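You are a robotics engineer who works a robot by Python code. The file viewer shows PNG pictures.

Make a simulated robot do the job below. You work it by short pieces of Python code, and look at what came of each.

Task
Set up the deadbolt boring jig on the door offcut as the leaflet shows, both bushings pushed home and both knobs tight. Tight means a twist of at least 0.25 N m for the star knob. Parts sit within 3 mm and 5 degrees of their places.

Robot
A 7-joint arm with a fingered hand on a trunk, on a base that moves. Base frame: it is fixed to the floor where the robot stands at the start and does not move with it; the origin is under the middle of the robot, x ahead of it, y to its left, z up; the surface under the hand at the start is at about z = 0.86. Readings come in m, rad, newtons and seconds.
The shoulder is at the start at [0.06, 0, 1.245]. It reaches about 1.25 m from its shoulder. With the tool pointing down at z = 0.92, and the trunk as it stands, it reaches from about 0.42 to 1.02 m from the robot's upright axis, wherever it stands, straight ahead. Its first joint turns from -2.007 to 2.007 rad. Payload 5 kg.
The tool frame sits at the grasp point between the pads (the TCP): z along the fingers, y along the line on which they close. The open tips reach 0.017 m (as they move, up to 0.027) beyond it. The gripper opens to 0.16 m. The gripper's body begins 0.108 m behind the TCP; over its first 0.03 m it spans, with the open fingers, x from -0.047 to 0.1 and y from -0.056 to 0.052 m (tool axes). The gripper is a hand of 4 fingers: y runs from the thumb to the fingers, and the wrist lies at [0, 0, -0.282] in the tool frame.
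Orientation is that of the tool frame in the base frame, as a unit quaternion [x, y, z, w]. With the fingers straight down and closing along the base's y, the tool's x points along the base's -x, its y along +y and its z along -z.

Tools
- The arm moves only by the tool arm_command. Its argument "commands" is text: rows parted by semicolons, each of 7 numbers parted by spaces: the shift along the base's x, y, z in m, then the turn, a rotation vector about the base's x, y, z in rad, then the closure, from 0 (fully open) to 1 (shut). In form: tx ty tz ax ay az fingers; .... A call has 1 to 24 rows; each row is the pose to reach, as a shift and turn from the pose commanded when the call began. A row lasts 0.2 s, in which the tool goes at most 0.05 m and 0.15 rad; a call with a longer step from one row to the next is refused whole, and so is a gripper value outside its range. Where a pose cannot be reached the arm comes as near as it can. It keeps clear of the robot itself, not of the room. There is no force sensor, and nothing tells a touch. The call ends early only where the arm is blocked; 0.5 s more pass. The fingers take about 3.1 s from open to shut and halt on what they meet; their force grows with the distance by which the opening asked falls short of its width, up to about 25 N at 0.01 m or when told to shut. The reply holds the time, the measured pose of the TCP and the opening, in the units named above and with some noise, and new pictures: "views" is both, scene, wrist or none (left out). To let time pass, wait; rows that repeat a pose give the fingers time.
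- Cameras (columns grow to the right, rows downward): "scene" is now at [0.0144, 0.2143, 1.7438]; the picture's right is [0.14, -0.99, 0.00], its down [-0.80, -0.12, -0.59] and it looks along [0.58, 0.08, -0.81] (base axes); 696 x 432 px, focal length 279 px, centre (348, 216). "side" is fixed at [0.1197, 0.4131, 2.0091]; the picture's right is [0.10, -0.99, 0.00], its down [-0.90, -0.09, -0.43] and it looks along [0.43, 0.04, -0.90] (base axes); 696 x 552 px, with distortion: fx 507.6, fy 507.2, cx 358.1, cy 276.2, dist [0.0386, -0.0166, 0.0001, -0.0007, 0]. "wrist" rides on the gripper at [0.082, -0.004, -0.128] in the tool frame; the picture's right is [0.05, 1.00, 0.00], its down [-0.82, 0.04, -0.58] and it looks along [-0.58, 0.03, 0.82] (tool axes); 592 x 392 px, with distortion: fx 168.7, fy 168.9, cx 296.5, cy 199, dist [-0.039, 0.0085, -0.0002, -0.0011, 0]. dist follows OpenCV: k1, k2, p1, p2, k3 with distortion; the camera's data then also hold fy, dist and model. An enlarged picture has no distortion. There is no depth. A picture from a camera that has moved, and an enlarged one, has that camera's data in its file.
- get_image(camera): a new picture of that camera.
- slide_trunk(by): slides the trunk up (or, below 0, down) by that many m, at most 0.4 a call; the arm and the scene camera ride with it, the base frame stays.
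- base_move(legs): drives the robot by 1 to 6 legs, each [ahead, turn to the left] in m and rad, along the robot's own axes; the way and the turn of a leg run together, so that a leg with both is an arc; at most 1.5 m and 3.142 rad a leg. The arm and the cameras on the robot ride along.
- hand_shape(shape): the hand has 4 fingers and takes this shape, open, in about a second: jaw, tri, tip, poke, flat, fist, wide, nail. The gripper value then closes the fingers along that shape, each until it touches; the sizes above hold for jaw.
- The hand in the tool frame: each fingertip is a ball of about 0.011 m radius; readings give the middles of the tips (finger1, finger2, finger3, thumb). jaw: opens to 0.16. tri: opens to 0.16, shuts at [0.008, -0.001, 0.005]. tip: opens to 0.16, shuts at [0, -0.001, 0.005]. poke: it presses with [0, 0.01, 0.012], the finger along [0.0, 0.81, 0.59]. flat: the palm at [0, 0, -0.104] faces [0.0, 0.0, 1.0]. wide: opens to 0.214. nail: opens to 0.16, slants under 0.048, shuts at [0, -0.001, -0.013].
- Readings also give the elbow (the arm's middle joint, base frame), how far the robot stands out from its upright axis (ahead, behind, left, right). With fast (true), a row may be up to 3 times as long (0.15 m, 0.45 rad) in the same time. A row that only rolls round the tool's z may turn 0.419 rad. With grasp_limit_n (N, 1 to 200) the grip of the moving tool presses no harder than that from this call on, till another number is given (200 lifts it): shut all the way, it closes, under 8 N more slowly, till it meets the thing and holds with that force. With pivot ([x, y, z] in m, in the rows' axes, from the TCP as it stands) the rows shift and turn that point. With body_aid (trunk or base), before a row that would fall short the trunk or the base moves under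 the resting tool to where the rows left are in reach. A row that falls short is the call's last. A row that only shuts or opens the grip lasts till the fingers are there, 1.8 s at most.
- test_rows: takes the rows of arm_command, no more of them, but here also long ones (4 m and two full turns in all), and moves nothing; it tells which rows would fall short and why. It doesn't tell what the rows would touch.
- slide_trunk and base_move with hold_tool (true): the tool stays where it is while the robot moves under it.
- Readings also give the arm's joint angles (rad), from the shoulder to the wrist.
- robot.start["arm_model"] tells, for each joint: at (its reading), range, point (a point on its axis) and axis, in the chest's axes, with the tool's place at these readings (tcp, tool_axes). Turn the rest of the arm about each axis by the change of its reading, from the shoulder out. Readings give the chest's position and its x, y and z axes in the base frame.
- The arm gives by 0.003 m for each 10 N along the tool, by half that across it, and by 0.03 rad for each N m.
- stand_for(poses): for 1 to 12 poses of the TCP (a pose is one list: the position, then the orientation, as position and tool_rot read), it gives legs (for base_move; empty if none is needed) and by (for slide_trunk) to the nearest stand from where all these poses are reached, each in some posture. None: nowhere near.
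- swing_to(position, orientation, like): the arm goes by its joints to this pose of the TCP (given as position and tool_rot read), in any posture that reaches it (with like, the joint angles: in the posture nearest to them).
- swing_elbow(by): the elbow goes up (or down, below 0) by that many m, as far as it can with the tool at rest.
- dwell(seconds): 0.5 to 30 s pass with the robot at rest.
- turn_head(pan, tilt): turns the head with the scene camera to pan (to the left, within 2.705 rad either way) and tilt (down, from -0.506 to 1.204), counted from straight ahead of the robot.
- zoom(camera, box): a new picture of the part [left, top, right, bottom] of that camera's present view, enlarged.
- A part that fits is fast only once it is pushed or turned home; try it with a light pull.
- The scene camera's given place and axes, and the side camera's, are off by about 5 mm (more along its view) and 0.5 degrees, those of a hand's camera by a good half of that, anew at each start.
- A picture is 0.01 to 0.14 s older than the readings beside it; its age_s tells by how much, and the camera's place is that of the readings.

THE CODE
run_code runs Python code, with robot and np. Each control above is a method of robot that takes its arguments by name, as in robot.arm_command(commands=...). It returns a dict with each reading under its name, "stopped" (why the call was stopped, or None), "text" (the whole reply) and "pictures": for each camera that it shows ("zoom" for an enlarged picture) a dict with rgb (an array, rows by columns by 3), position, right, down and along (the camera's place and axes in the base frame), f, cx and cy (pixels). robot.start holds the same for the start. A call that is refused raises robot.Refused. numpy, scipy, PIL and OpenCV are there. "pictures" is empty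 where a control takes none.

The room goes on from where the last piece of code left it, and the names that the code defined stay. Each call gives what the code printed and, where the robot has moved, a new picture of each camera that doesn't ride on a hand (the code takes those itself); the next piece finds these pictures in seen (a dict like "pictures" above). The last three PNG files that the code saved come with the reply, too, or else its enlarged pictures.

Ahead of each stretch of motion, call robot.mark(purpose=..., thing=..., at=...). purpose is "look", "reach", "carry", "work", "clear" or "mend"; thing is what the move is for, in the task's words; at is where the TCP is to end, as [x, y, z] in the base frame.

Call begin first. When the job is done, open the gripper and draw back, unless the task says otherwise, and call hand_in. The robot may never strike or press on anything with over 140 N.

Request:
begin()

```text
The code runs in /workdir/runs/start0.
t: 0.0
position: [0.6599, 0.1251, 1.1903]
tool_rot: [0.0, 1.0, 0.001, 0.0]
opening: 0.16
shape: jaw
fingertips: [[0.0302, 0.0899, 0.0068], [-0.0001, 0.0901, 0.0067], [-0.0301, 0.0893, 0.0075], [-0.0005, -0.0918, 0.0041]]
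joint angles: [0.079, 0.361, 0.349, 1.834, -0.145, 0.972, -1.239]
elbow: [0.2742, -0.0012, 1.6975]
trunk travel left (down, up): [-0.6, 0.39]
robot x, y, heading: [0.0006, 0.0003, 0.001]
stands out: [0.722, 0.31, 0.35, 0.35]
chest position: [0.0007, -0.0002, 1.2453]
chest axes: [[1.0, 0.0, -0.0001], [0.0, 1.0, -0.0001], [0.0001, 0.0001, 1.0]]
head pan, tilt: [0.145, 0.944]
at 0 s; pictures: scene, side
```

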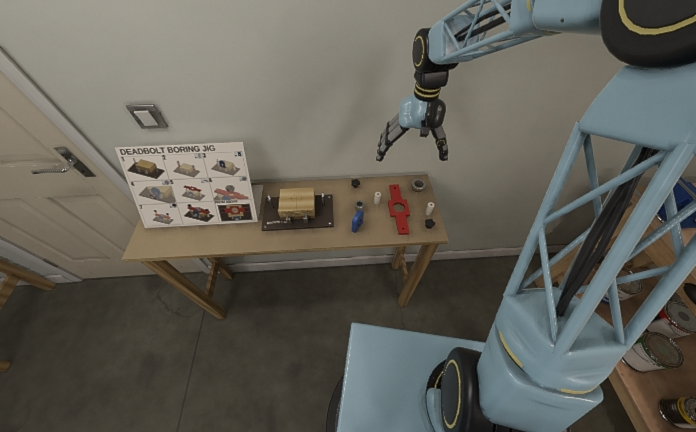

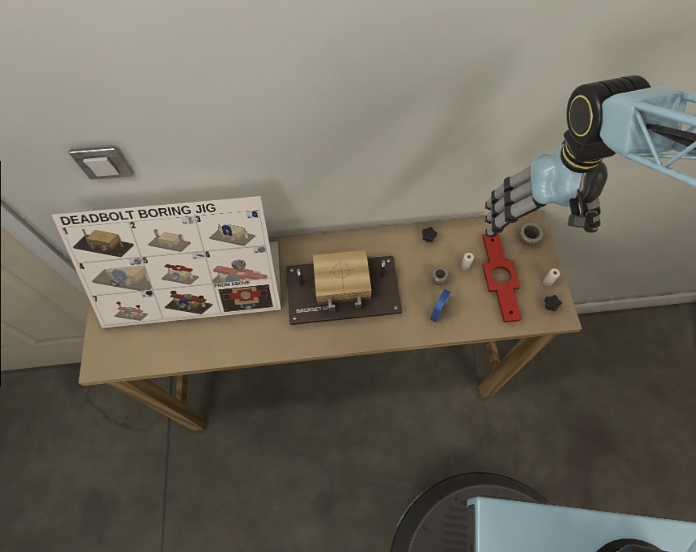

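```python
from PIL import Image
import cv2
def sv(p,name,scale=1):
    im=Image.fromarray(p['rgb'] if isinstance(p,dict) else p)
    if scale!=1: im=im.resize((int(im.width*scale),int(im.height*scale)),Image.LANCZOS)
    im.save(name)
print(robot.start.keys())
print(robot.start['arm_model'])
r=robot.zoom(camera='side',box=[45,190,285,335]); print(r['text']); p=r['pictures']['zoom']; print(p['rgb'].shape); sv(p,'a.png')
r=robot.zoom(camera='scene',box=[110,135,265,235]); p=r['pictures']['zoom']; sv(p,'b.png')
r=robot.zoom(camera='side',box=[275,210,595,340]); p=r['pictures']['zoom']; sv(p,'c.png')
```

```text
dict_keys(['stopped', 'text', 't', 'position', 'tool_rot', 'opening', 'shape', 'fingertips', 'joint angles', 'elbow', 'trunk travel left (down, up)', 'robot x, y, heading', 'stands out', 'chest position', 'chest axes', 'head pan, tilt', 'pictures', 'arm_model'])
{'at': [0.07906, 0.36059, 0.34941, 1.83364, -0.14539, 0.97197, -1.23901], 'range': [[-1.95477, 1.95477], [-0.31416, 2.70526], [-2.56563, 2.56563], [0.03491, 2.56563], [-2.86234, 2.86234], [-2.00713, 2.00713], [-3.00197, 3.00197]], 'point': [[0.0599, -0.0001, -0.0999], [0.0599, -0.0001, 0.0001], [0.1126, -0.0043, 0.1402], [0.2745, -0.0023, 0.4529], [0.4145, 0.0394, 0.4051], [0.6592, 0.1239, 0.2287], [0.6592, 0.124, 0.1587]], 'axis': [[0.0001, 0.0001, -1.0], [0.0789, 0.9969, 0.0001], [0.3517, -0.0279, 0.9357], [-0.2452, 0.9619, 0.1209], [0.781, 0.2699, -0.5632], [-0.3259, 0.9454, 0.0011], [0.0001, 0.0012, -1.0]], 'slides': [False, False, False, False, False, False, False], 'tcp': [0.6592, 0.1243, -0.0531], 'tool_axes': [[-1.0, -0.0001, -0.0001], [-0.0001, 1.0, 0.0012], [0.0001, 0.0012, -1.0]]}
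2.95 times; it has an f, cx and cy of its own
(549, 696, 3)
at 0 s; pictures: a.png, b.png, c.png
```

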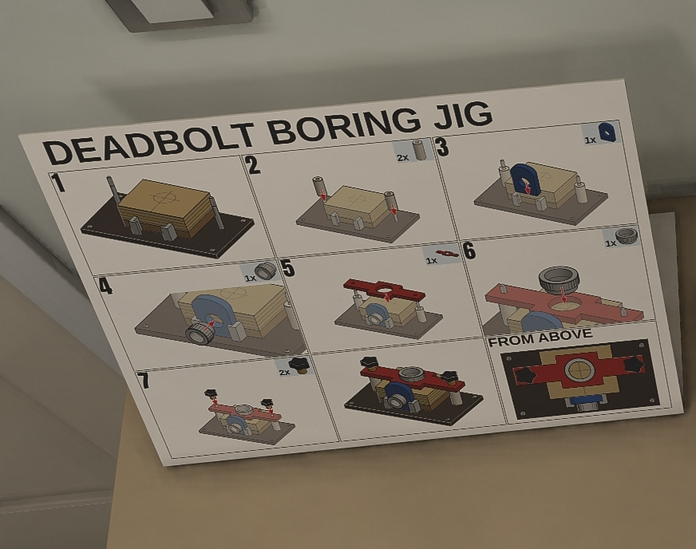

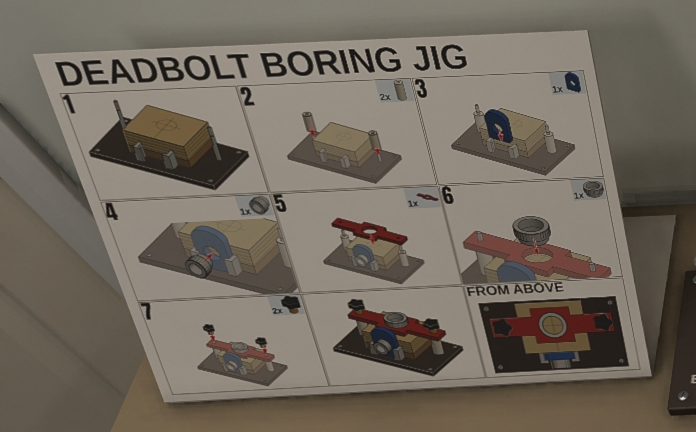

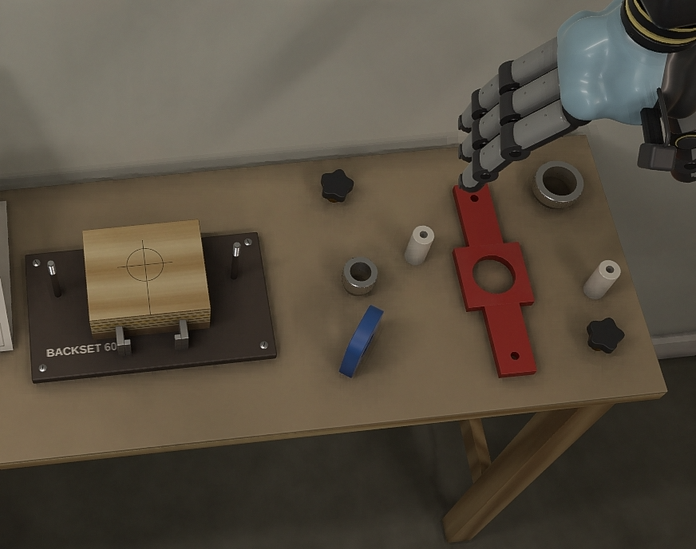

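```python
r=robot.zoom(camera='side',box=[55,205,171,297]); p=r['pictures']['zoom']; sv(p,'a.png',1.5)
r=robot.zoom(camera='side',box=[160,200,276,292]); p=r['pictures']['zoom']; sv(p,'b.png',1.5)
r=robot.zoom(camera='side',box=[160,245,280,335]); p=r['pictures']['zoom']; sv(p,'c.png',1.5)
```

```text
at 0 s; pictures: a.png, b.png, c.png
```

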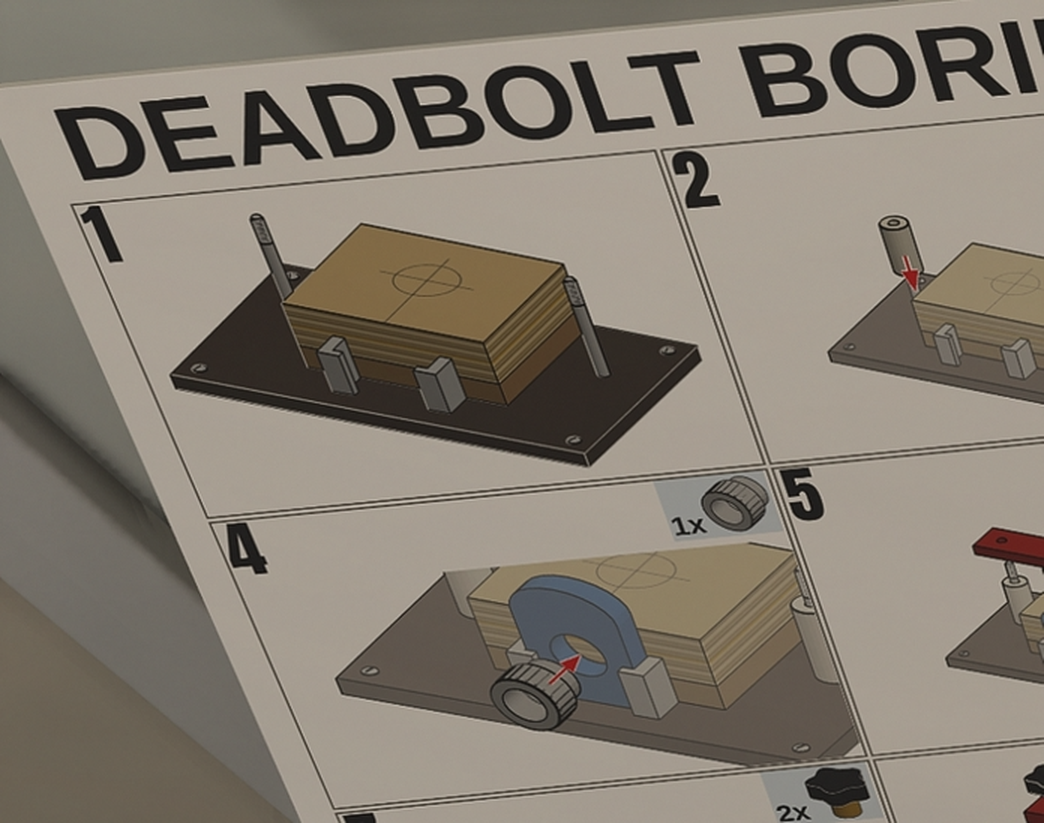

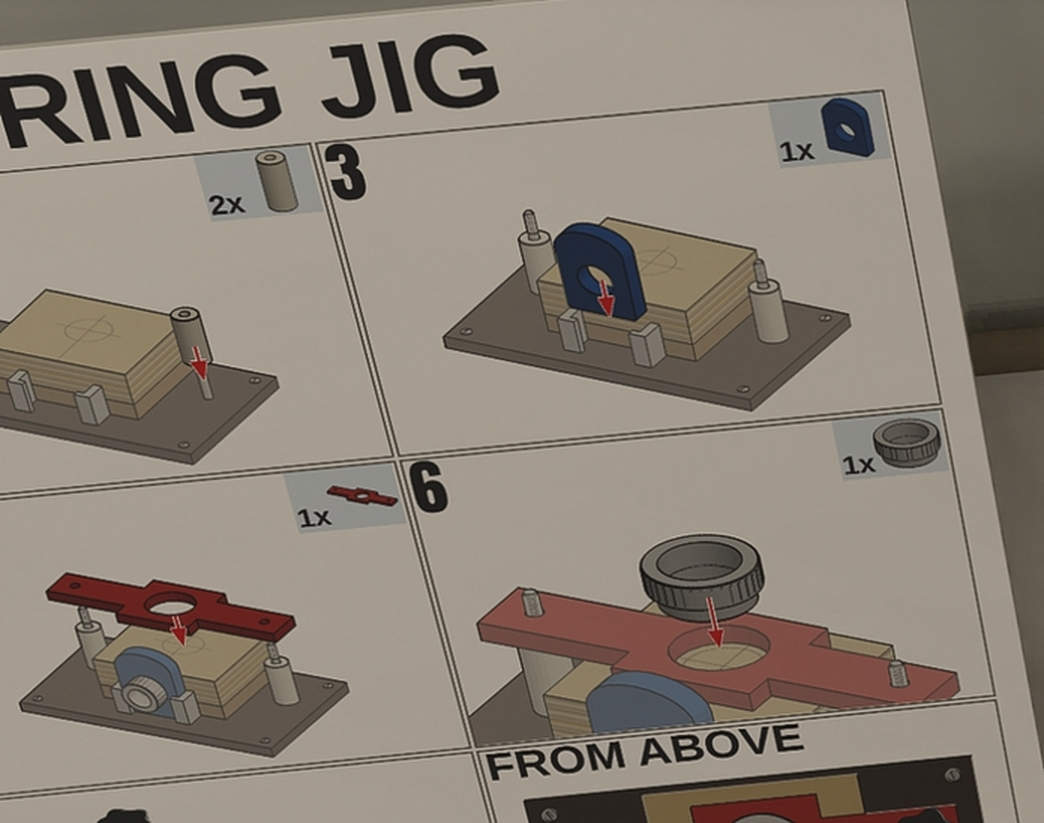

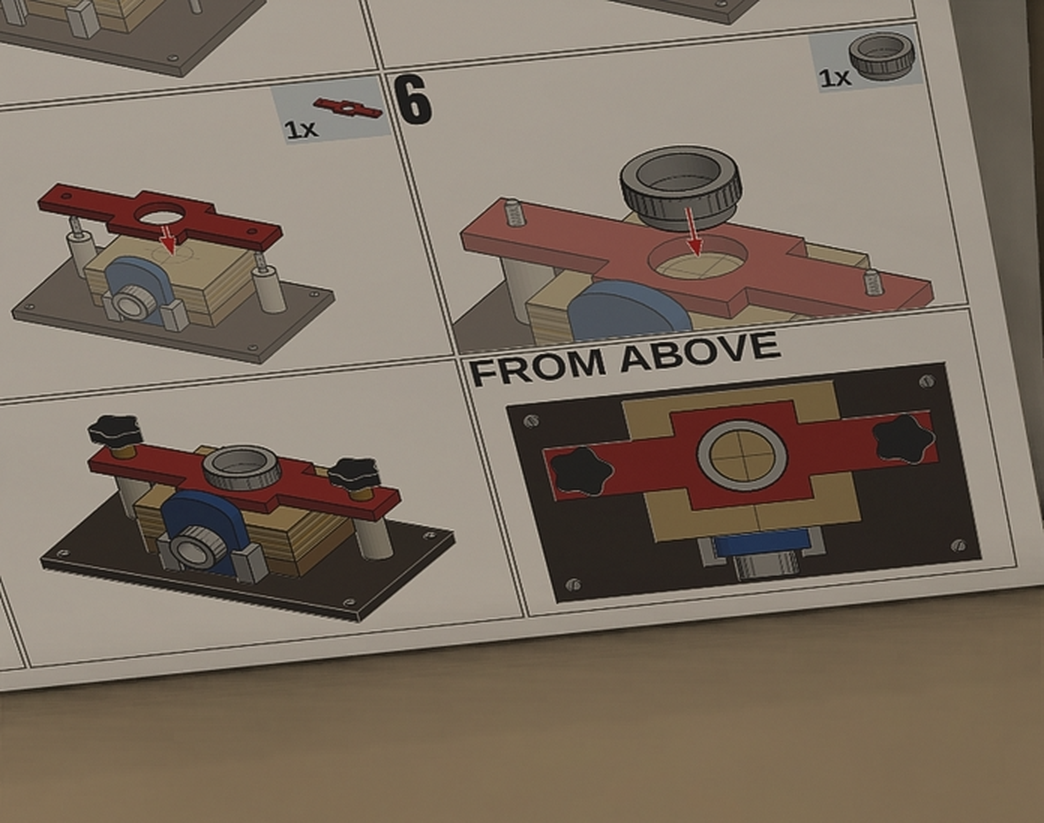

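```python
r=robot.zoom(camera='side',box=[80,245,196,335]); p=r['pictures']['zoom']; sv(p,'a.png',1.5)
r=robot.zoom(camera='side',box=[282,235,408,335]); p=r['pictures']['zoom']; sv(p,'b.png',1.5); Zb_side=p
r=robot.zoom(camera='scene',box=[255,178,345,238]); p=r['pictures']['zoom']; sv(p,'c.png',1.5); Zb_scene=p
```

```text
at 0 s; pictures: a.png, b.png, c.png
```

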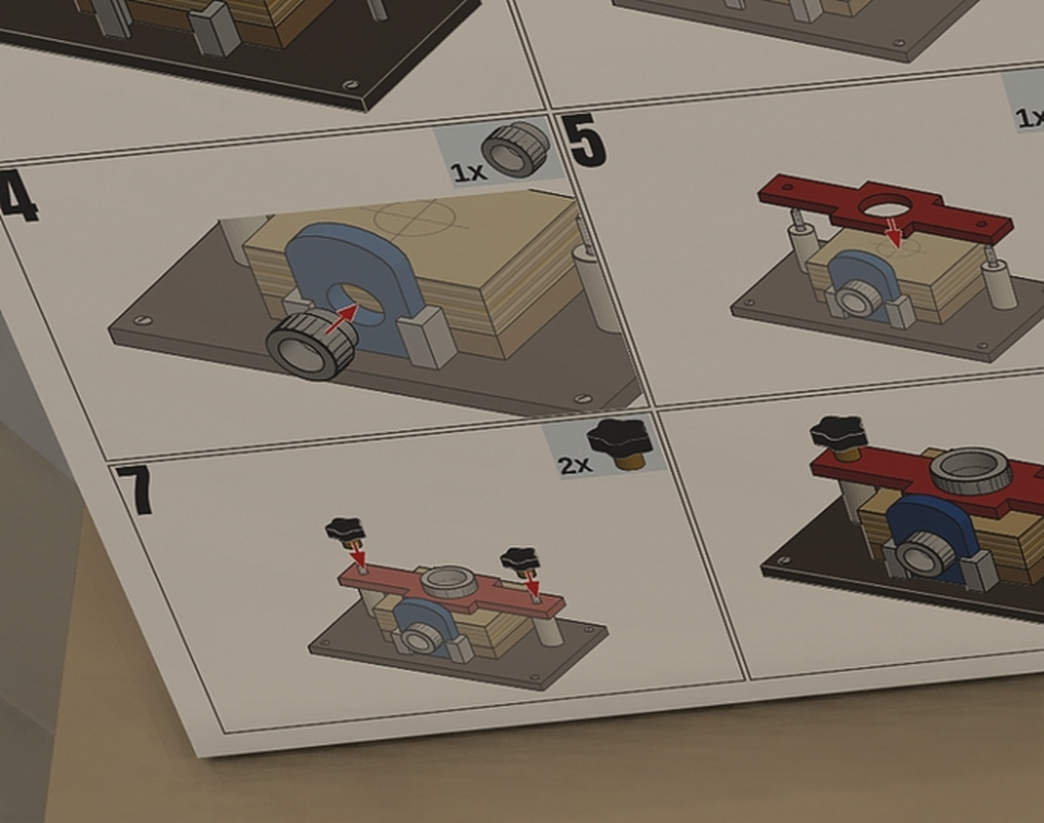

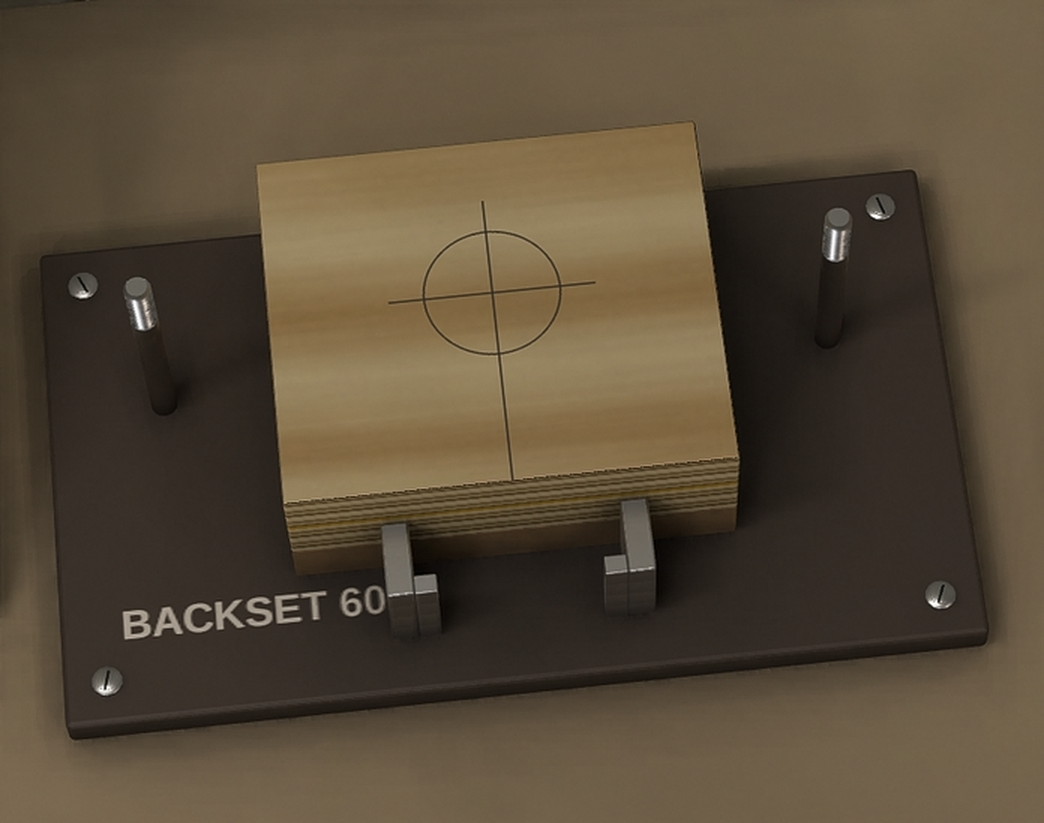

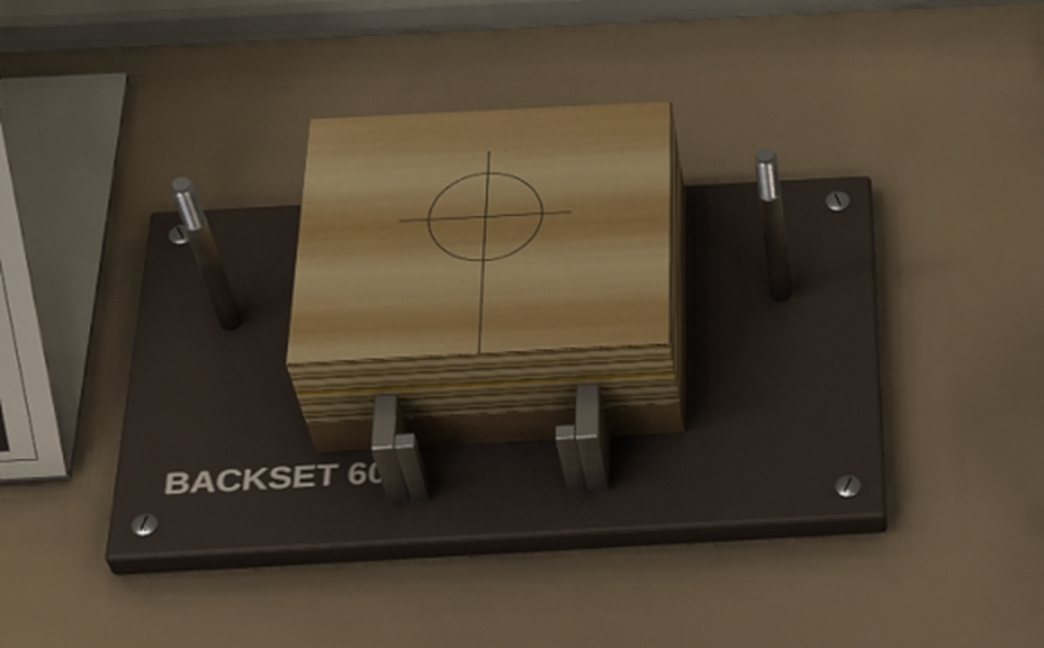

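```python
r=robot.zoom(camera='side',box=[400,222,516,330]); p=r['pictures']['zoom']; sv(p,'a.png',1.5); Zp1_side=p
r=robot.zoom(camera='side',box=[470,218,586,330]); p=r['pictures']['zoom']; sv(p,'b.png',1.5); Zp2_side=p
r=robot.zoom(camera='scene',box=[338,172,454,244]); p=r['pictures']['zoom']; sv(p,'c.png',1.5); Zp_scene=p
for p in (Zb_side,Zb_scene,Zp1_side,Zp2_side,Zp_scene): print({k:v for k,v in p.items() if k!='rgb'},p['rgb'].shape)
```

```text
{'position': array([0.1197, 0.4131, 2.0091]), 'right': array([ 0.1005, -0.9949,  0.    ]), 'down': array([-0.8973, -0.0907, -0.432 ]), 'along': array([ 0.4298,  0.0434, -0.9019]), 'f': 2786.4, 'cx': 419.5, 'cy': 226.4, 'age_s': 0.059} (549, 696, 3)
{'position': array([0.0144, 0.2143, 1.7438]), 'right': array([ 1.448e-01, -9.895e-01,  1.000e-04]), 'down': array([-0.802 , -0.1174, -0.5856]), 'along': array([ 0.5795,  0.0847, -0.8106]), 'f': 2010.0, 'cx': 693.6, 'cy': 273.6, 'age_s': 0.042} (432, 696, 3)
{'position': array([0.1197, 0.4131, 2.0091]), 'right': array([ 0.1005, -0.9949,  0.    ]), 'down': array([-0.8973, -0.0907, -0.432 ]), 'along': array([ 0.4298,  0.0434, -0.9019]), 'f': 2582.1, 'cx': -159.2, 'cy': 275.5, 'age_s': 0.059} (549, 696, 3)
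{'position': array([0.1197, 0.4131, 2.0091]), 'right': array([ 0.1005, -0.9949,  0.    ]), 'down': array([-0.8973, -0.0907, -0.432 ]), 'along': array([ 0.4298,  0.0434, -0.9019]), 'f': 2490.8, 'cx': -482.0, 'cy': 285.2, 'age_s': 0.059} (549, 696, 3)
{'position': array([0.0144, 0.2143, 1.7438]), 'right': array([ 1.448e-01, -9.895e-01,  1.000e-04]), 'down': array([-0.802 , -0.1174, -0.5856]), 'along': array([ 0.5795,  0.0847, -0.8106]), 'f': 1675.0, 'cx': 60.0, 'cy': 264.0, 'age_s': 0.042} (432, 696, 3)
at 0 s; pictures: a.png, b.png, c.png
```

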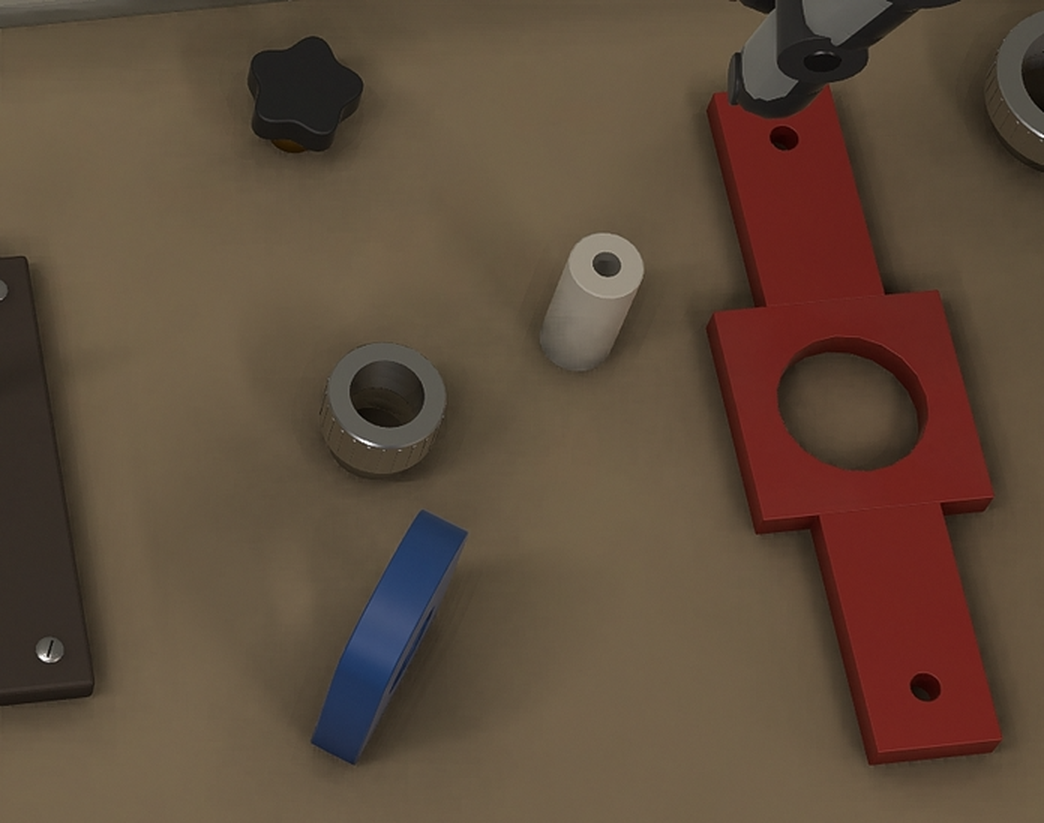

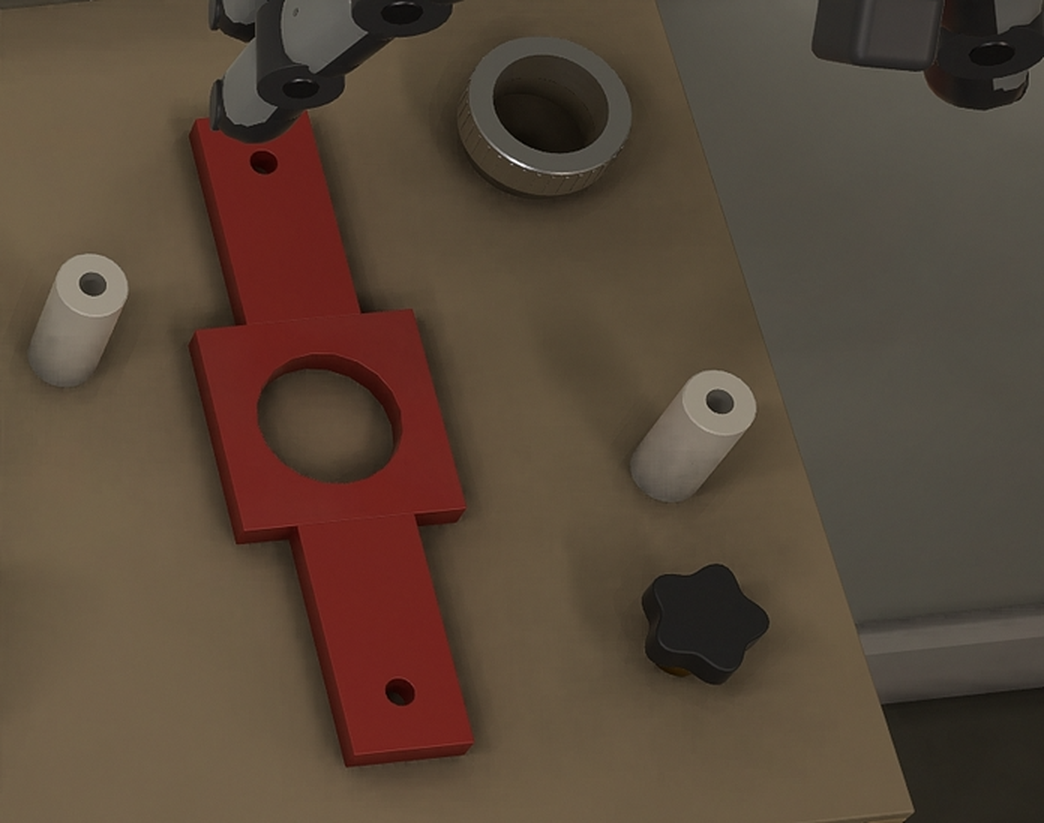

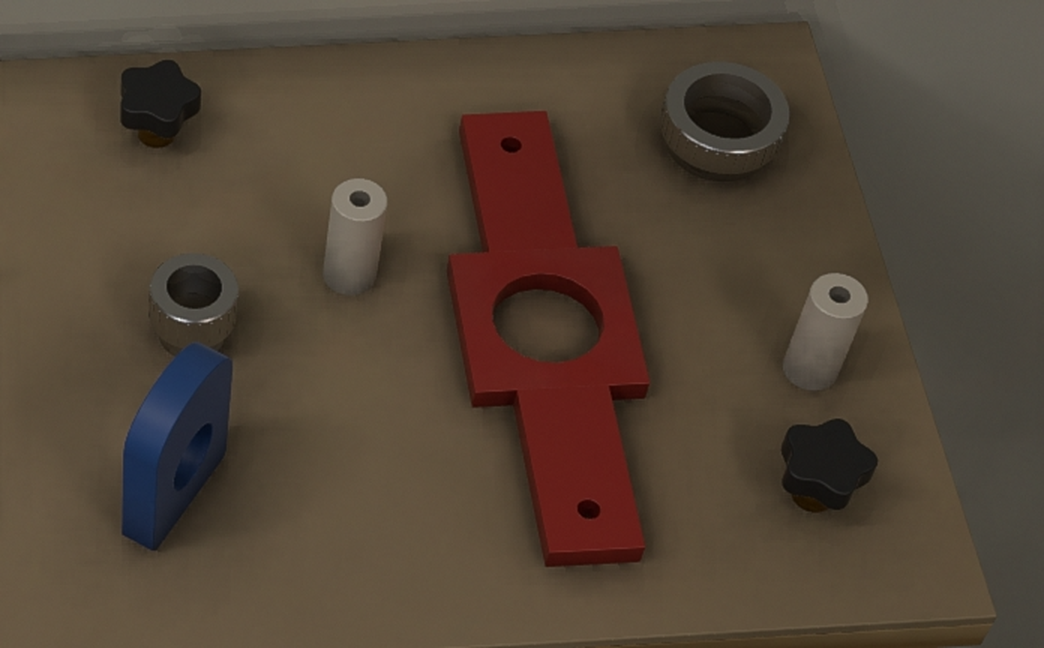

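```python
r=robot.get_image(camera='wrist'); print(r['text']); W0=r['pictures']['wrist']; print({k:v for k,v in W0.items() if k!='rgb'}); sv(W0,'a.png',2)
print(r.keys())
def ray(p,uv,s=1.0):
    u=(uv[0]+0.5)/s-0.5; v=(uv[1]+0.5)/s-0.5
    x=(u-p['cx'])/p['f']; y=(v-p['cy'])/p.get('fy',p['f'])
    if p.get('dist') is not None:
        xy=cv2.undistortPointsIter(np.array([[[x,y]]],float),np.eye(3),np.array(p['dist'],float),None,None,(3,100,1e-10))[0,0]; x,y=xy
    d=np.array(p['along'])+x*np.array(p['right'])+y*np.array(p['down'])
    return np.array(p['position'],float),d/np.linalg.norm(d)
def tri(*rays):
    A=np.zeros((3,3));b=np.zeros(3)
    for o,d in rays:
        M=np.eye(3)-np.outer(d,d);A+=M;b+=M@o
    X=np.linalg.solve(A,b)
    return X,[float(np.linalg.norm(np.cross(X-o,d))) for o,d in rays]
def onz(r,z):
    o,d=r; return o+d*(z-o[2])/d[2]
np.set_printoptions(precision=4,suppress=True,linewidth=150)
pts={'studL':((137,287),(182,185)),'studR':((838,217),(766,156)),'cross':((492,292),(485,216)),'blkFL':((284,502),(287,364)),'blkFR':((738,457),(671,344)),'blkBL':((257,165),(310,120)),'blkBR':((694,122),(670,102)),'scrFL':((107,681),(145,524)),'scrFR':((940,594),(848,486)),'scrBR':((880,206),(837,201))}
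for k,(a,b) in pts.items(): print(k,tri(ray(Zb_side,a,1.5),ray(Zb_scene,b,1.5)))
pts={'sp1':((606,264),(359,199)),'hole1':((784,138),(511,145)),'hole2':((925,687),(588,509)),'bushS':((387,393),(194,287)),'knob1':((306,88),(161,92))}
for k,(a,b) in pts.items(): print(k,tri(ray(Zp1_side,a,1.5),ray(Zp_scene,b,1.5)))
pts={'sp2':((719,401),(839,295)),'bushL':((551,103),(726,106)),'knob2':((709,616),(831,456)),'tabcorner':((914,812),(995,617))}
for k,(a,b) in pts.items(): print(k,tri(ray(Zp2_side,a,1.5),ray(Zp_scene,b,1.5)))
```

```text
taken
{'position': array([0.5794, 0.1191, 1.3188]), 'right': array([-4.900e-02,  9.988e-01,  9.000e-04]), 'down': array([0.8151, 0.0395, 0.578 ]), 'along': array([ 0.5773,  0.029 , -0.816 ]), 'f': 168.7, 'cx': 296.5, 'cy': 199.0, 'fy': 168.9, 'dist': array([-0.039 ,  0.0085, -0.0002, -0.0011,  0.    ]), 'model': 'radial', 'age_s': 0.033}
dict_keys(['stopped', 'text', 'taken', 'pictures'])
studL (array([0.626 , 0.6012, 0.9568]), [0.002884619089736773, 0.002884619089736906])
studR (array([0.667 , 0.4069, 0.9577]), [0.0026522224188896023, 0.0026522224188895906])
cross (array([0.6451, 0.5036, 0.9346]), [0.0027896213705461597, 0.0027896213705463184])
blkFL (array([0.5759, 0.5547, 0.9305]), [0.0027693349068398576, 0.002769334906839796])
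blkFR (array([0.6021, 0.4287, 0.9314]), [0.0029545024452210075, 0.0029545024452210093])
blkBL (array([0.6794, 0.5765, 0.9342]), [0.0027993261988980235, 0.00279932619889821])
blkBR (array([0.7055, 0.4512, 0.9354]), [0.0026318744912367594, 0.002631874491236698])
scrFL (array([0.5366, 0.6042, 0.8805]), [0.0032831924470952236, 0.0032831924470951624])
scrFR (array([0.5859, 0.3674, 0.8833]), [0.0027402590990219973, 0.002740259099021895])
scrBR (array([0.7095, 0.3942, 0.8855]), [0.0026976883377371787, 0.002697688337737235])
sp1 (array([0.7159, 0.2033, 0.9266]), [0.0021545484486674453, 0.002154548448667278])
hole1 (array([0.7898, 0.1375, 0.8893]), [0.002241374539350986, 0.002241374539350982])
hole2 (array([0.5971, 0.0969, 0.8896]), [0.0019055413633072408, 0.0019055413633072454])
bushS (array([0.6733, 0.2682, 0.9076]), [0.0023126996536158655, 0.002312699653615921])
knob1 (array([0.785 , 0.2972, 0.9038]), [0.002944214267345056, 0.0029442142673450156])
sp2 (array([0.6917, 0.003 , 0.9287]), [0.0015664388295718778, 0.0015664388295718924])
bushL (array([0.8126, 0.0441, 0.9059]), [0.0015320535678740985, 0.001532053567874062])
knob2 (array([0.6258, 0.0027, 0.9065]), [0.0016200009865358412, 0.00162000098653586])
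tabcorner (array([ 0.5748, -0.0665,  0.8819]), [0.0010667820736961994, 0.0010667820736960745])
at 0 s; pictures: a.png
```

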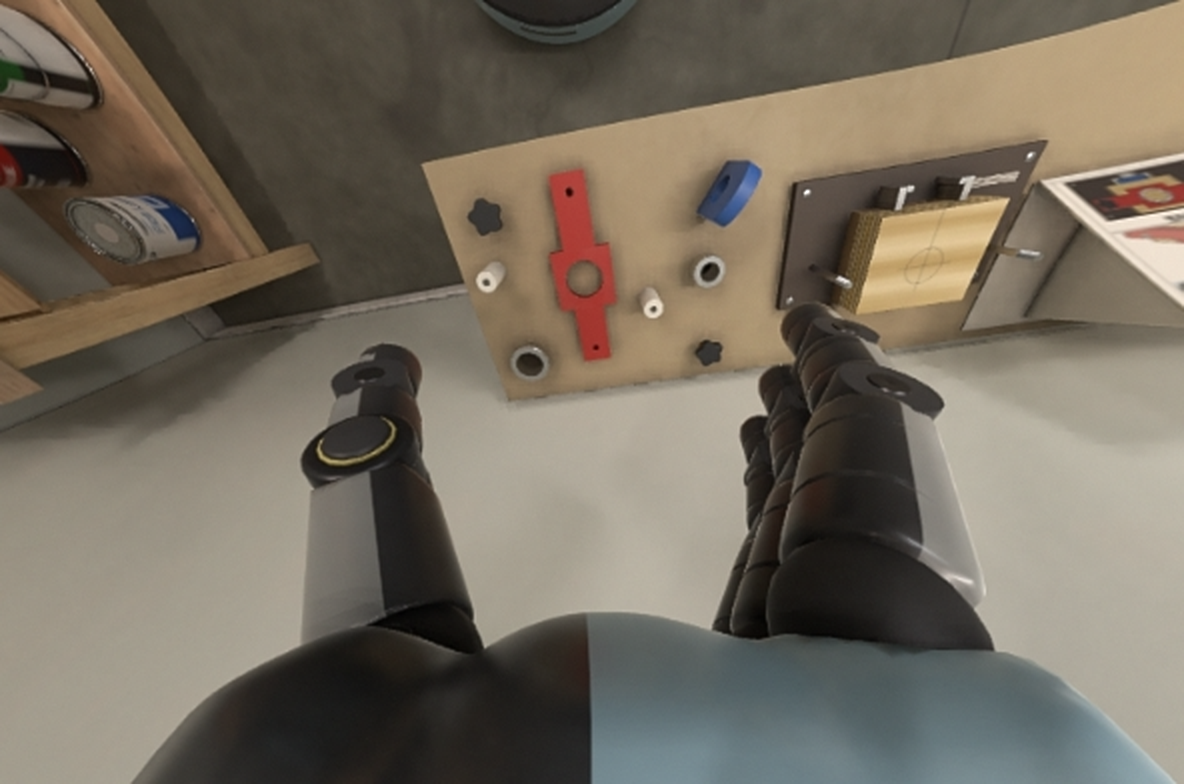

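```python
for i in range(5):
    p=robot.get_image(camera='wrist')['pictures']['wrist']; print(p['position'],p['right'],p['along'])
r=robot.zoom(camera='wrist',box=[380,62,530,170]); p=r['pictures']['zoom']; sv(p,'a.png',2); Zb_w=p;print(r['text'],{k:v for k,v in p.items() if k!='rgb'},p['rgb'].shape)
r=robot.zoom(camera='wrist',box=[205,72,385,205]); p=r['pictures']['zoom']; sv(p,'b.png',2); Zp_w=p;print({k:v for k,v in p.items() if k!='rgb'},p['rgb'].shape)
print(robot.start['pictures'].keys())
print([m for m in dir(robot) if not m.startswith('_')])
```

```text
[0.5794 0.1191 1.3188] [-0.049   0.9988  0.0009] [ 0.5773  0.029  -0.816 ]
[0.5794 0.1191 1.3188] [-0.049   0.9988  0.0009] [ 0.5773  0.029  -0.816 ]
[0.5794 0.1191 1.3188] [-0.049   0.9988  0.0009] [ 0.5773  0.029  -0.816 ]
[0.5794 0.1191 1.3188] [-0.049   0.9988  0.0009] [ 0.5773  0.029  -0.816 ]
[0.5794 0.1191 1.3188] [-0.049   0.9988  0.0009] [ 0.5773  0.029  -0.816 ]
3.45 times; it has an f, cx and cy of its own {'position': array([0.5794, 0.1191, 1.3188]), 'right': array([-0.049 ,  0.9988,  0.0009]), 'down': array([0.8151, 0.0395, 0.578 ]), 'along': array([ 0.5773,  0.029 , -0.816 ]), 'f': 581.3, 'cx': -273.0, 'cy': 493.5, 'age_s': 0.033} (393, 592, 3)
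{'position': array([0.5794, 0.1191, 1.3188]), 'right': array([-0.049 ,  0.9988,  0.0009]), 'down': array([0.8151, 0.0395, 0.578 ]), 'along': array([ 0.5773,  0.029 , -0.816 ]), 'f': 484.5, 'cx': 299.6, 'cy': 375.0, 'age_s': 0.033} (393, 592, 3)
dict_keys(['scene', 'wrist', 'side'])
['Refused', 'start']
at 0 s; pictures: a.png, b.png
```

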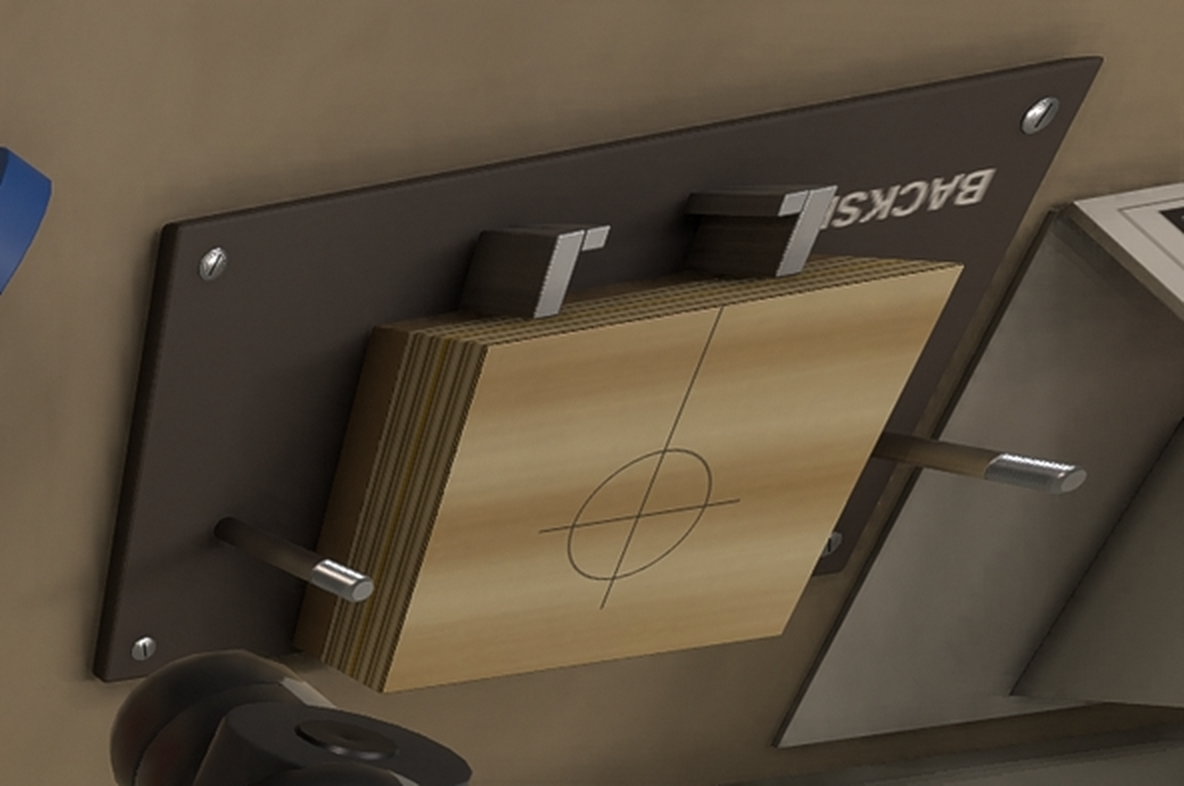

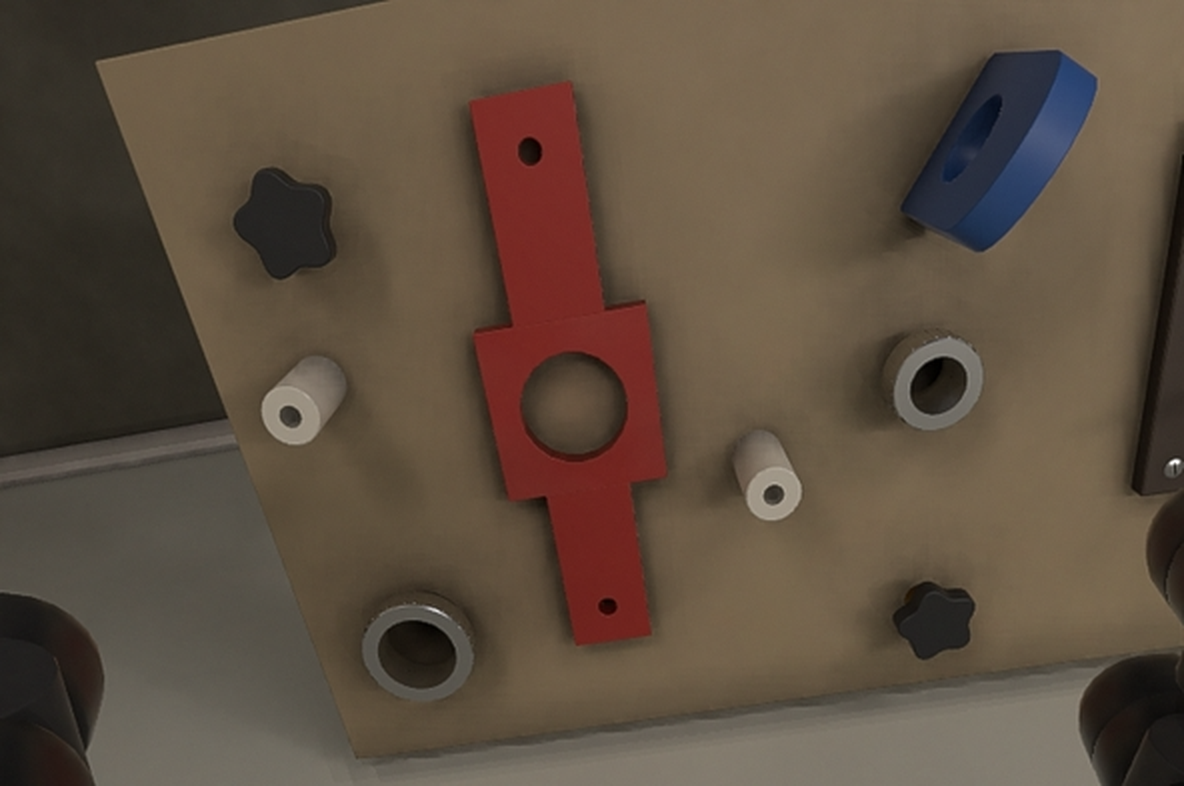

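```python
from scipy.spatial.transform import Rotation as Rot
from scipy.optimize import least_squares
from scipy import ndimage
from PIL import ImageDraw
for p in (Zb_side,Zp1_side,Zp2_side): p['cam']='side'
for p in (Zb_scene,Zp_scene): p['cam']='scene'
for p in (Zb_w,Zp_w,W0): p['cam']='wrist'
COR={'side':np.zeros(6),'scene':np.zeros(6),'wrist':np.zeros(6)}
def Rgiven(p):
    if '_R' not in p:
        M=np.array([p['right'],p['down'],p['along']],float).T
        U,_,Vt=np.linalg.svd(M); p['_R']=U@Vt
    return p['_R']
def campose(p,cor=None):
    c=(cor or COR)[p['cam']]; R=Rgiven(p)
    o=np.array(p['position'],float)+R@c[:3]; R=R@Rot.from_rotvec(c[3:]).as_matrix()
    if 'dp' in p:
        o=o+p['dp'][:3]; R=Rot.from_rotvec(p['dp'][3:]).as_matrix()@R
    return o,R
def proj(p,X,cor=None,s=1.0):
    o,R=campose(p,cor); Y=(np.atleast_2d(X)-o)@R
    x=Y[:,0]/Y[:,2]; y=Y[:,1]/Y[:,2]
    if p.get('dist') is not None:
        k1,k2,p1,p2,k3=p['dist']; r2=x*x+y*y; k=1+k1*r2+k2*r2*r2+k3*r2**3
        x,y=x*k+2*p1*x*y+p2*(r2+2*x*x), y*k+p1*(r2+2*y*y)+2*p2*x*y
    uv=np.c_[p['cx']+p['f']*x,p['cy']+p.get('fy',p['f'])*y]
    uv=(uv+0.5)*s-0.5
    return uv if np.ndim(X)>1 else uv[0]
def ray(p,uv,s=1.0):
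    u=(uv[0]+0.5)/s-0.5; v=(uv[1]+0.5)/s-0.5
    x=(u-p['cx'])/p['f']; y=(v-p['cy'])/p.get('fy',p['f'])
    if p.get('dist') is not None:
        x,y=cv2.undistortPointsIter(np.array([[[x,y]]],float),np.eye(3),np.array(p['dist'],float),None,None,(3,100,1e-10))[0,0]
    o,R=campose(p); d=R@np.array([x,y,1.0])
    return o,d/np.linalg.norm(d)
OBS=[]
def ob(p,s,d,sig=0.7):
    for k,uv in d.items(): OBS.append((k,p,(np.array(uv,float)+0.5)/s-0.5,sig))
ob(Zb_side,1.5,{'studL':(137,287),'studR':(838,217),'cross':(492,292),'blkFL':(284,502),'blkFR':(738,457),'blkBL':(257,165),'blkBR':(694,122),'scrFL':(107,681),'scrFR':(940,594),'scrBR':(880,206),'pLbo':(382,525),'pLfo':(388,596),'pLli':(436,575),'pRbo':(647,500),'pRfo':(654,568),'pRli':(604,557),'mid':(512,480)})
ob(Zb_scene,1.5,{'studL':(182,185),'studR':(766,156),'cross':(485,216),'blkFL':(287,364),'blkFR':(671,344),'blkBL':(310,120),'blkBR':(670,102),'scrFL':(145,524),'scrFR':(848,486),'scrBR':(837,201),'mid':(479,354)})
ob(Zb_w,2,{'studL':(1073,479),'studR':(362,590),'cross':(636,516),'blkFL':(964,265),'blkFR':(487,346),'blkBL':(780,635),'blkBR':(385,692),'scrFL':(1040,115),'scrFR':(213,263),'scrBR':(143,649),'pLbo':(800,272),'pLfo':(837,186),'pLli':(779,215),'pRbo':(535,318),'pRfo':(560,234),'pRli':(604,246),'mid':(722,307)})
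ob(Zp1_side,1.5,{'sp1':(606,264),'hole1':(784,138),'hole2':(925,687),'bushS':(387,393),'scrFR':(49,650)})
ob(Zp2_side,1.5,{'sp1':(92,284),'hole1':(263,162),'hole2':(400,691),'sp2':(719,401),'bushL':(551,103),'tabFR':(914,812)})
ob(Zp_scene,1.5,{'sp1':(359,199),'hole1':(511,145),'hole2':(588,509),'bushS':(194,287),'sp2':(839,295),'bushL':(726,106),'tabFR':(995,617),'tabBR':(806,22)})
ob(Zp_w,2,{'sp1':(773,494),'hole1':(607,606),'hole2':(530,151),'bushS':(939,384),'sp2':(290,416),'bushL':(418,652),'tabFR':(96,62),'tabBR':(357,758),'scrBR':(1174,467)})
SAMEZ=[['studL','studR'],['cross','blkFL','blkFR','blkBL','blkBR','mid'],['scrFL','scrFR','scrBR'],['hole1','hole2'],['sp1','sp2'],['tabFR','tabBR'],['pLbo','pLfo','pLli','pRbo','pRfo','pRli']]
PT={}
def BA(verbose=True):
    global COR
    names=sorted({o[0] for o in OBS})
    for n in names:
        if n not in PT: PT[n]=tri(*[ray(o[1],o[2]) for o in OBS if o[0]==n])[0]
    cams=['side','scene','wrist']
    sg={'side':[.004,.004,.008]+[.006]*3,'scene':[.004,.004,.008]+[.006]*3,'wrist':[.002,.002,.004]+[.004]*3}
    def f(x):
        cor={c:x[6*i:6*i+6] for i,c in enumerate(cams)}
        P=dict(zip(names,x[18:].reshape(-1,3)))
        res=[cor[c]/np.array(sg[c]) for c in cams]
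        for n,p,uv,sig in OBS: res.append((proj(p,P[n],cor)-uv)/sig)
        for g in SAMEZ:
            z=np.array([P[n][2] for n in g]); res.append((z-z.mean())/0.0001)
        return np.concatenate(res)
    x0=np.concatenate([COR[c] for c in cams]+[PT[n] for n in names])
    s=least_squares(f,x0,x_scale=0.001,loss='soft_l1',f_scale=2)
    COR={c:s.x[6*i:6*i+6] for i,c in enumerate(cams)}
    PT.update(zip(names,s.x[18:].reshape(-1,3)))
    C=np.linalg.inv(s.jac.T@s.jac); sd=np.sqrt(np.diag(C))
    if verbose:
        print(COR); 
        for i,n in enumerate(names): print(n,PT[n],sd[18+3*i:21+3*i]*1000,[np.round(proj(p,PT[n])-uv,1).tolist() for m,p,uv,_ in OBS if m==n])
BA()
```

```text
{'side': array([ 0.0019,  0.0013,  0.0004,  0.0034, -0.0019,  0.0007]), 'scene': array([-0.0043, -0.0039, -0.0034, -0.0072,  0.0018,  0.0005]), 'wrist': array([-0.0005, -0.0005,  0.0012,  0.0033,  0.0029, -0.0005])}
blkBL [0.6867 0.5812 0.9223] [3.6792 4.0476 5.431 ] [[-0.3, -0.3], [0.5, 0.0], [0.0, -0.5]]
blkBR [0.7136 0.4547 0.9224] [3.7145 3.22   5.4304] [[-0.8, 0.1], [-0.0, 0.3], [-1.7, -0.1]]
blkFL [0.5799 0.5584 0.9223] [3.1834 3.8151 5.4296] [[-0.0, 0.4], [0.1, -0.5], [0.1, 0.1]]
blkFR [0.6069 0.4314 0.9223] [3.1689 2.9919 5.429 ] [[0.7, -0.1], [-0.7, -0.4], [0.1, -0.3]]
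bushL [0.8264 0.0401 0.8868] [4.6669 2.4996 6.2789] [[-0.2, 0.4], [0.2, -0.2], [-0.1, 0.6]]
bushS [0.6815 0.2689 0.8934] [3.5025 2.3213 5.7178] [[0.0, 0.4], [-0.0, -0.2], [0.0, 0.4]]
cross [0.652  0.5075 0.9223] [3.433  3.5081 5.43  ] [[-0.2, -0.2], [0.6, 0.6], [0.4, 0.4]]
hole1 [0.8036 0.1354 0.8693] [4.2647 2.271  5.9253] [[0.0, -0.3], [0.4, -0.1], [-0.4, 0.3], [0.3, -0.4]]
hole2 [0.6075 0.0938 0.8693] [3.1707 2.1486 5.9238] [[0.0, -0.3], [-0.2, 0.3], [0.2, 0.0], [-0.0, 0.0]]
mid [0.5934 0.4949 0.9223] [3.1685 3.3852 5.4291] [[-0.0, -0.2], [-0.0, -0.4], [-0.1, -0.6]]
pLbo [0.5842 0.532  0.9023] [3.1978 3.6644 5.5622] [[0.1, 0.0], [0.2, 0.1]]
pLfo [0.5627 0.5275 0.9023] [3.1201 3.6214 5.5621] [[0.3, -0.3], [0.4, -0.1]]
pLli [0.5704 0.5148 0.9023] [3.1329 3.5383 5.562 ] [[-0.2, -0.1], [-0.3, -0.3]]
pRbo [0.5998 0.4572 0.9023] [3.1939 3.1783 5.5619] [[-0.5, -0.4], [-0.7, -0.8]]
pRfo [0.5786 0.4528 0.9023] [3.1081 3.1358 5.5617] [[0.2, 0.2], [0.2, 0.4]]
pRli [0.5807 0.4675 0.9023] [3.1269 3.2303 5.5617] [[-0.1, -0.0], [-0.2, -0.1]]
scrBR [0.7189 0.3969 0.87  ] [3.7708 2.9459 5.8065] [[-0.1, -0.0], [0.1, 0.1], [0.1, -0.3], [-0.1, 0.4]]
scrFL [0.541  0.6089 0.87  ] [3.1763 4.2402 5.806 ] [[0.2, -0.1], [-0.0, 0.4], [0.3, 0.4]]
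scrFR [0.5921 0.3697 0.87  ] [3.1343 2.7026 5.8051] [[0.0, 0.5], [-0.2, 0.1], [0.1, 0.4], [0.2, -0.2]]
sp1 [0.7264 0.2027 0.9102] [3.728  2.1832 5.6424] [[-0.0, -0.0], [-0.0, -0.1], [0.2, 0.3], [0.2, 0.1]]
sp2 [ 0.7033 -0.0018  0.9102] [3.6179 2.4758 5.6433] [[0.3, -0.0], [-0.2, -0.0], [0.2, -0.0]]
studL [0.6305 0.6053 0.9484] [3.4056 4.1509 5.2649] [[0.0, 0.3], [-0.1, 0.0], [-0.1, 0.4]]
studR [0.6727 0.4093 0.9484] [3.4256 2.8789 5.2642] [[0.3, 0.2], [-0.4, -0.5], [-0.1, -0.2]]
tabBR [ 0.9161 -0.0049  0.8562] [5.1746 2.7124 6.0601] [[0.0, 0.0], [0.0, 0.0]]
tabFR [ 0.5873 -0.0752  0.8562] [3.191  2.7852 6.0581] [[-0.3, -0.1], [0.3, 0.0], [-0.0, -0.1]]
at 0 s; pictures: none, as the robot has not moved
```

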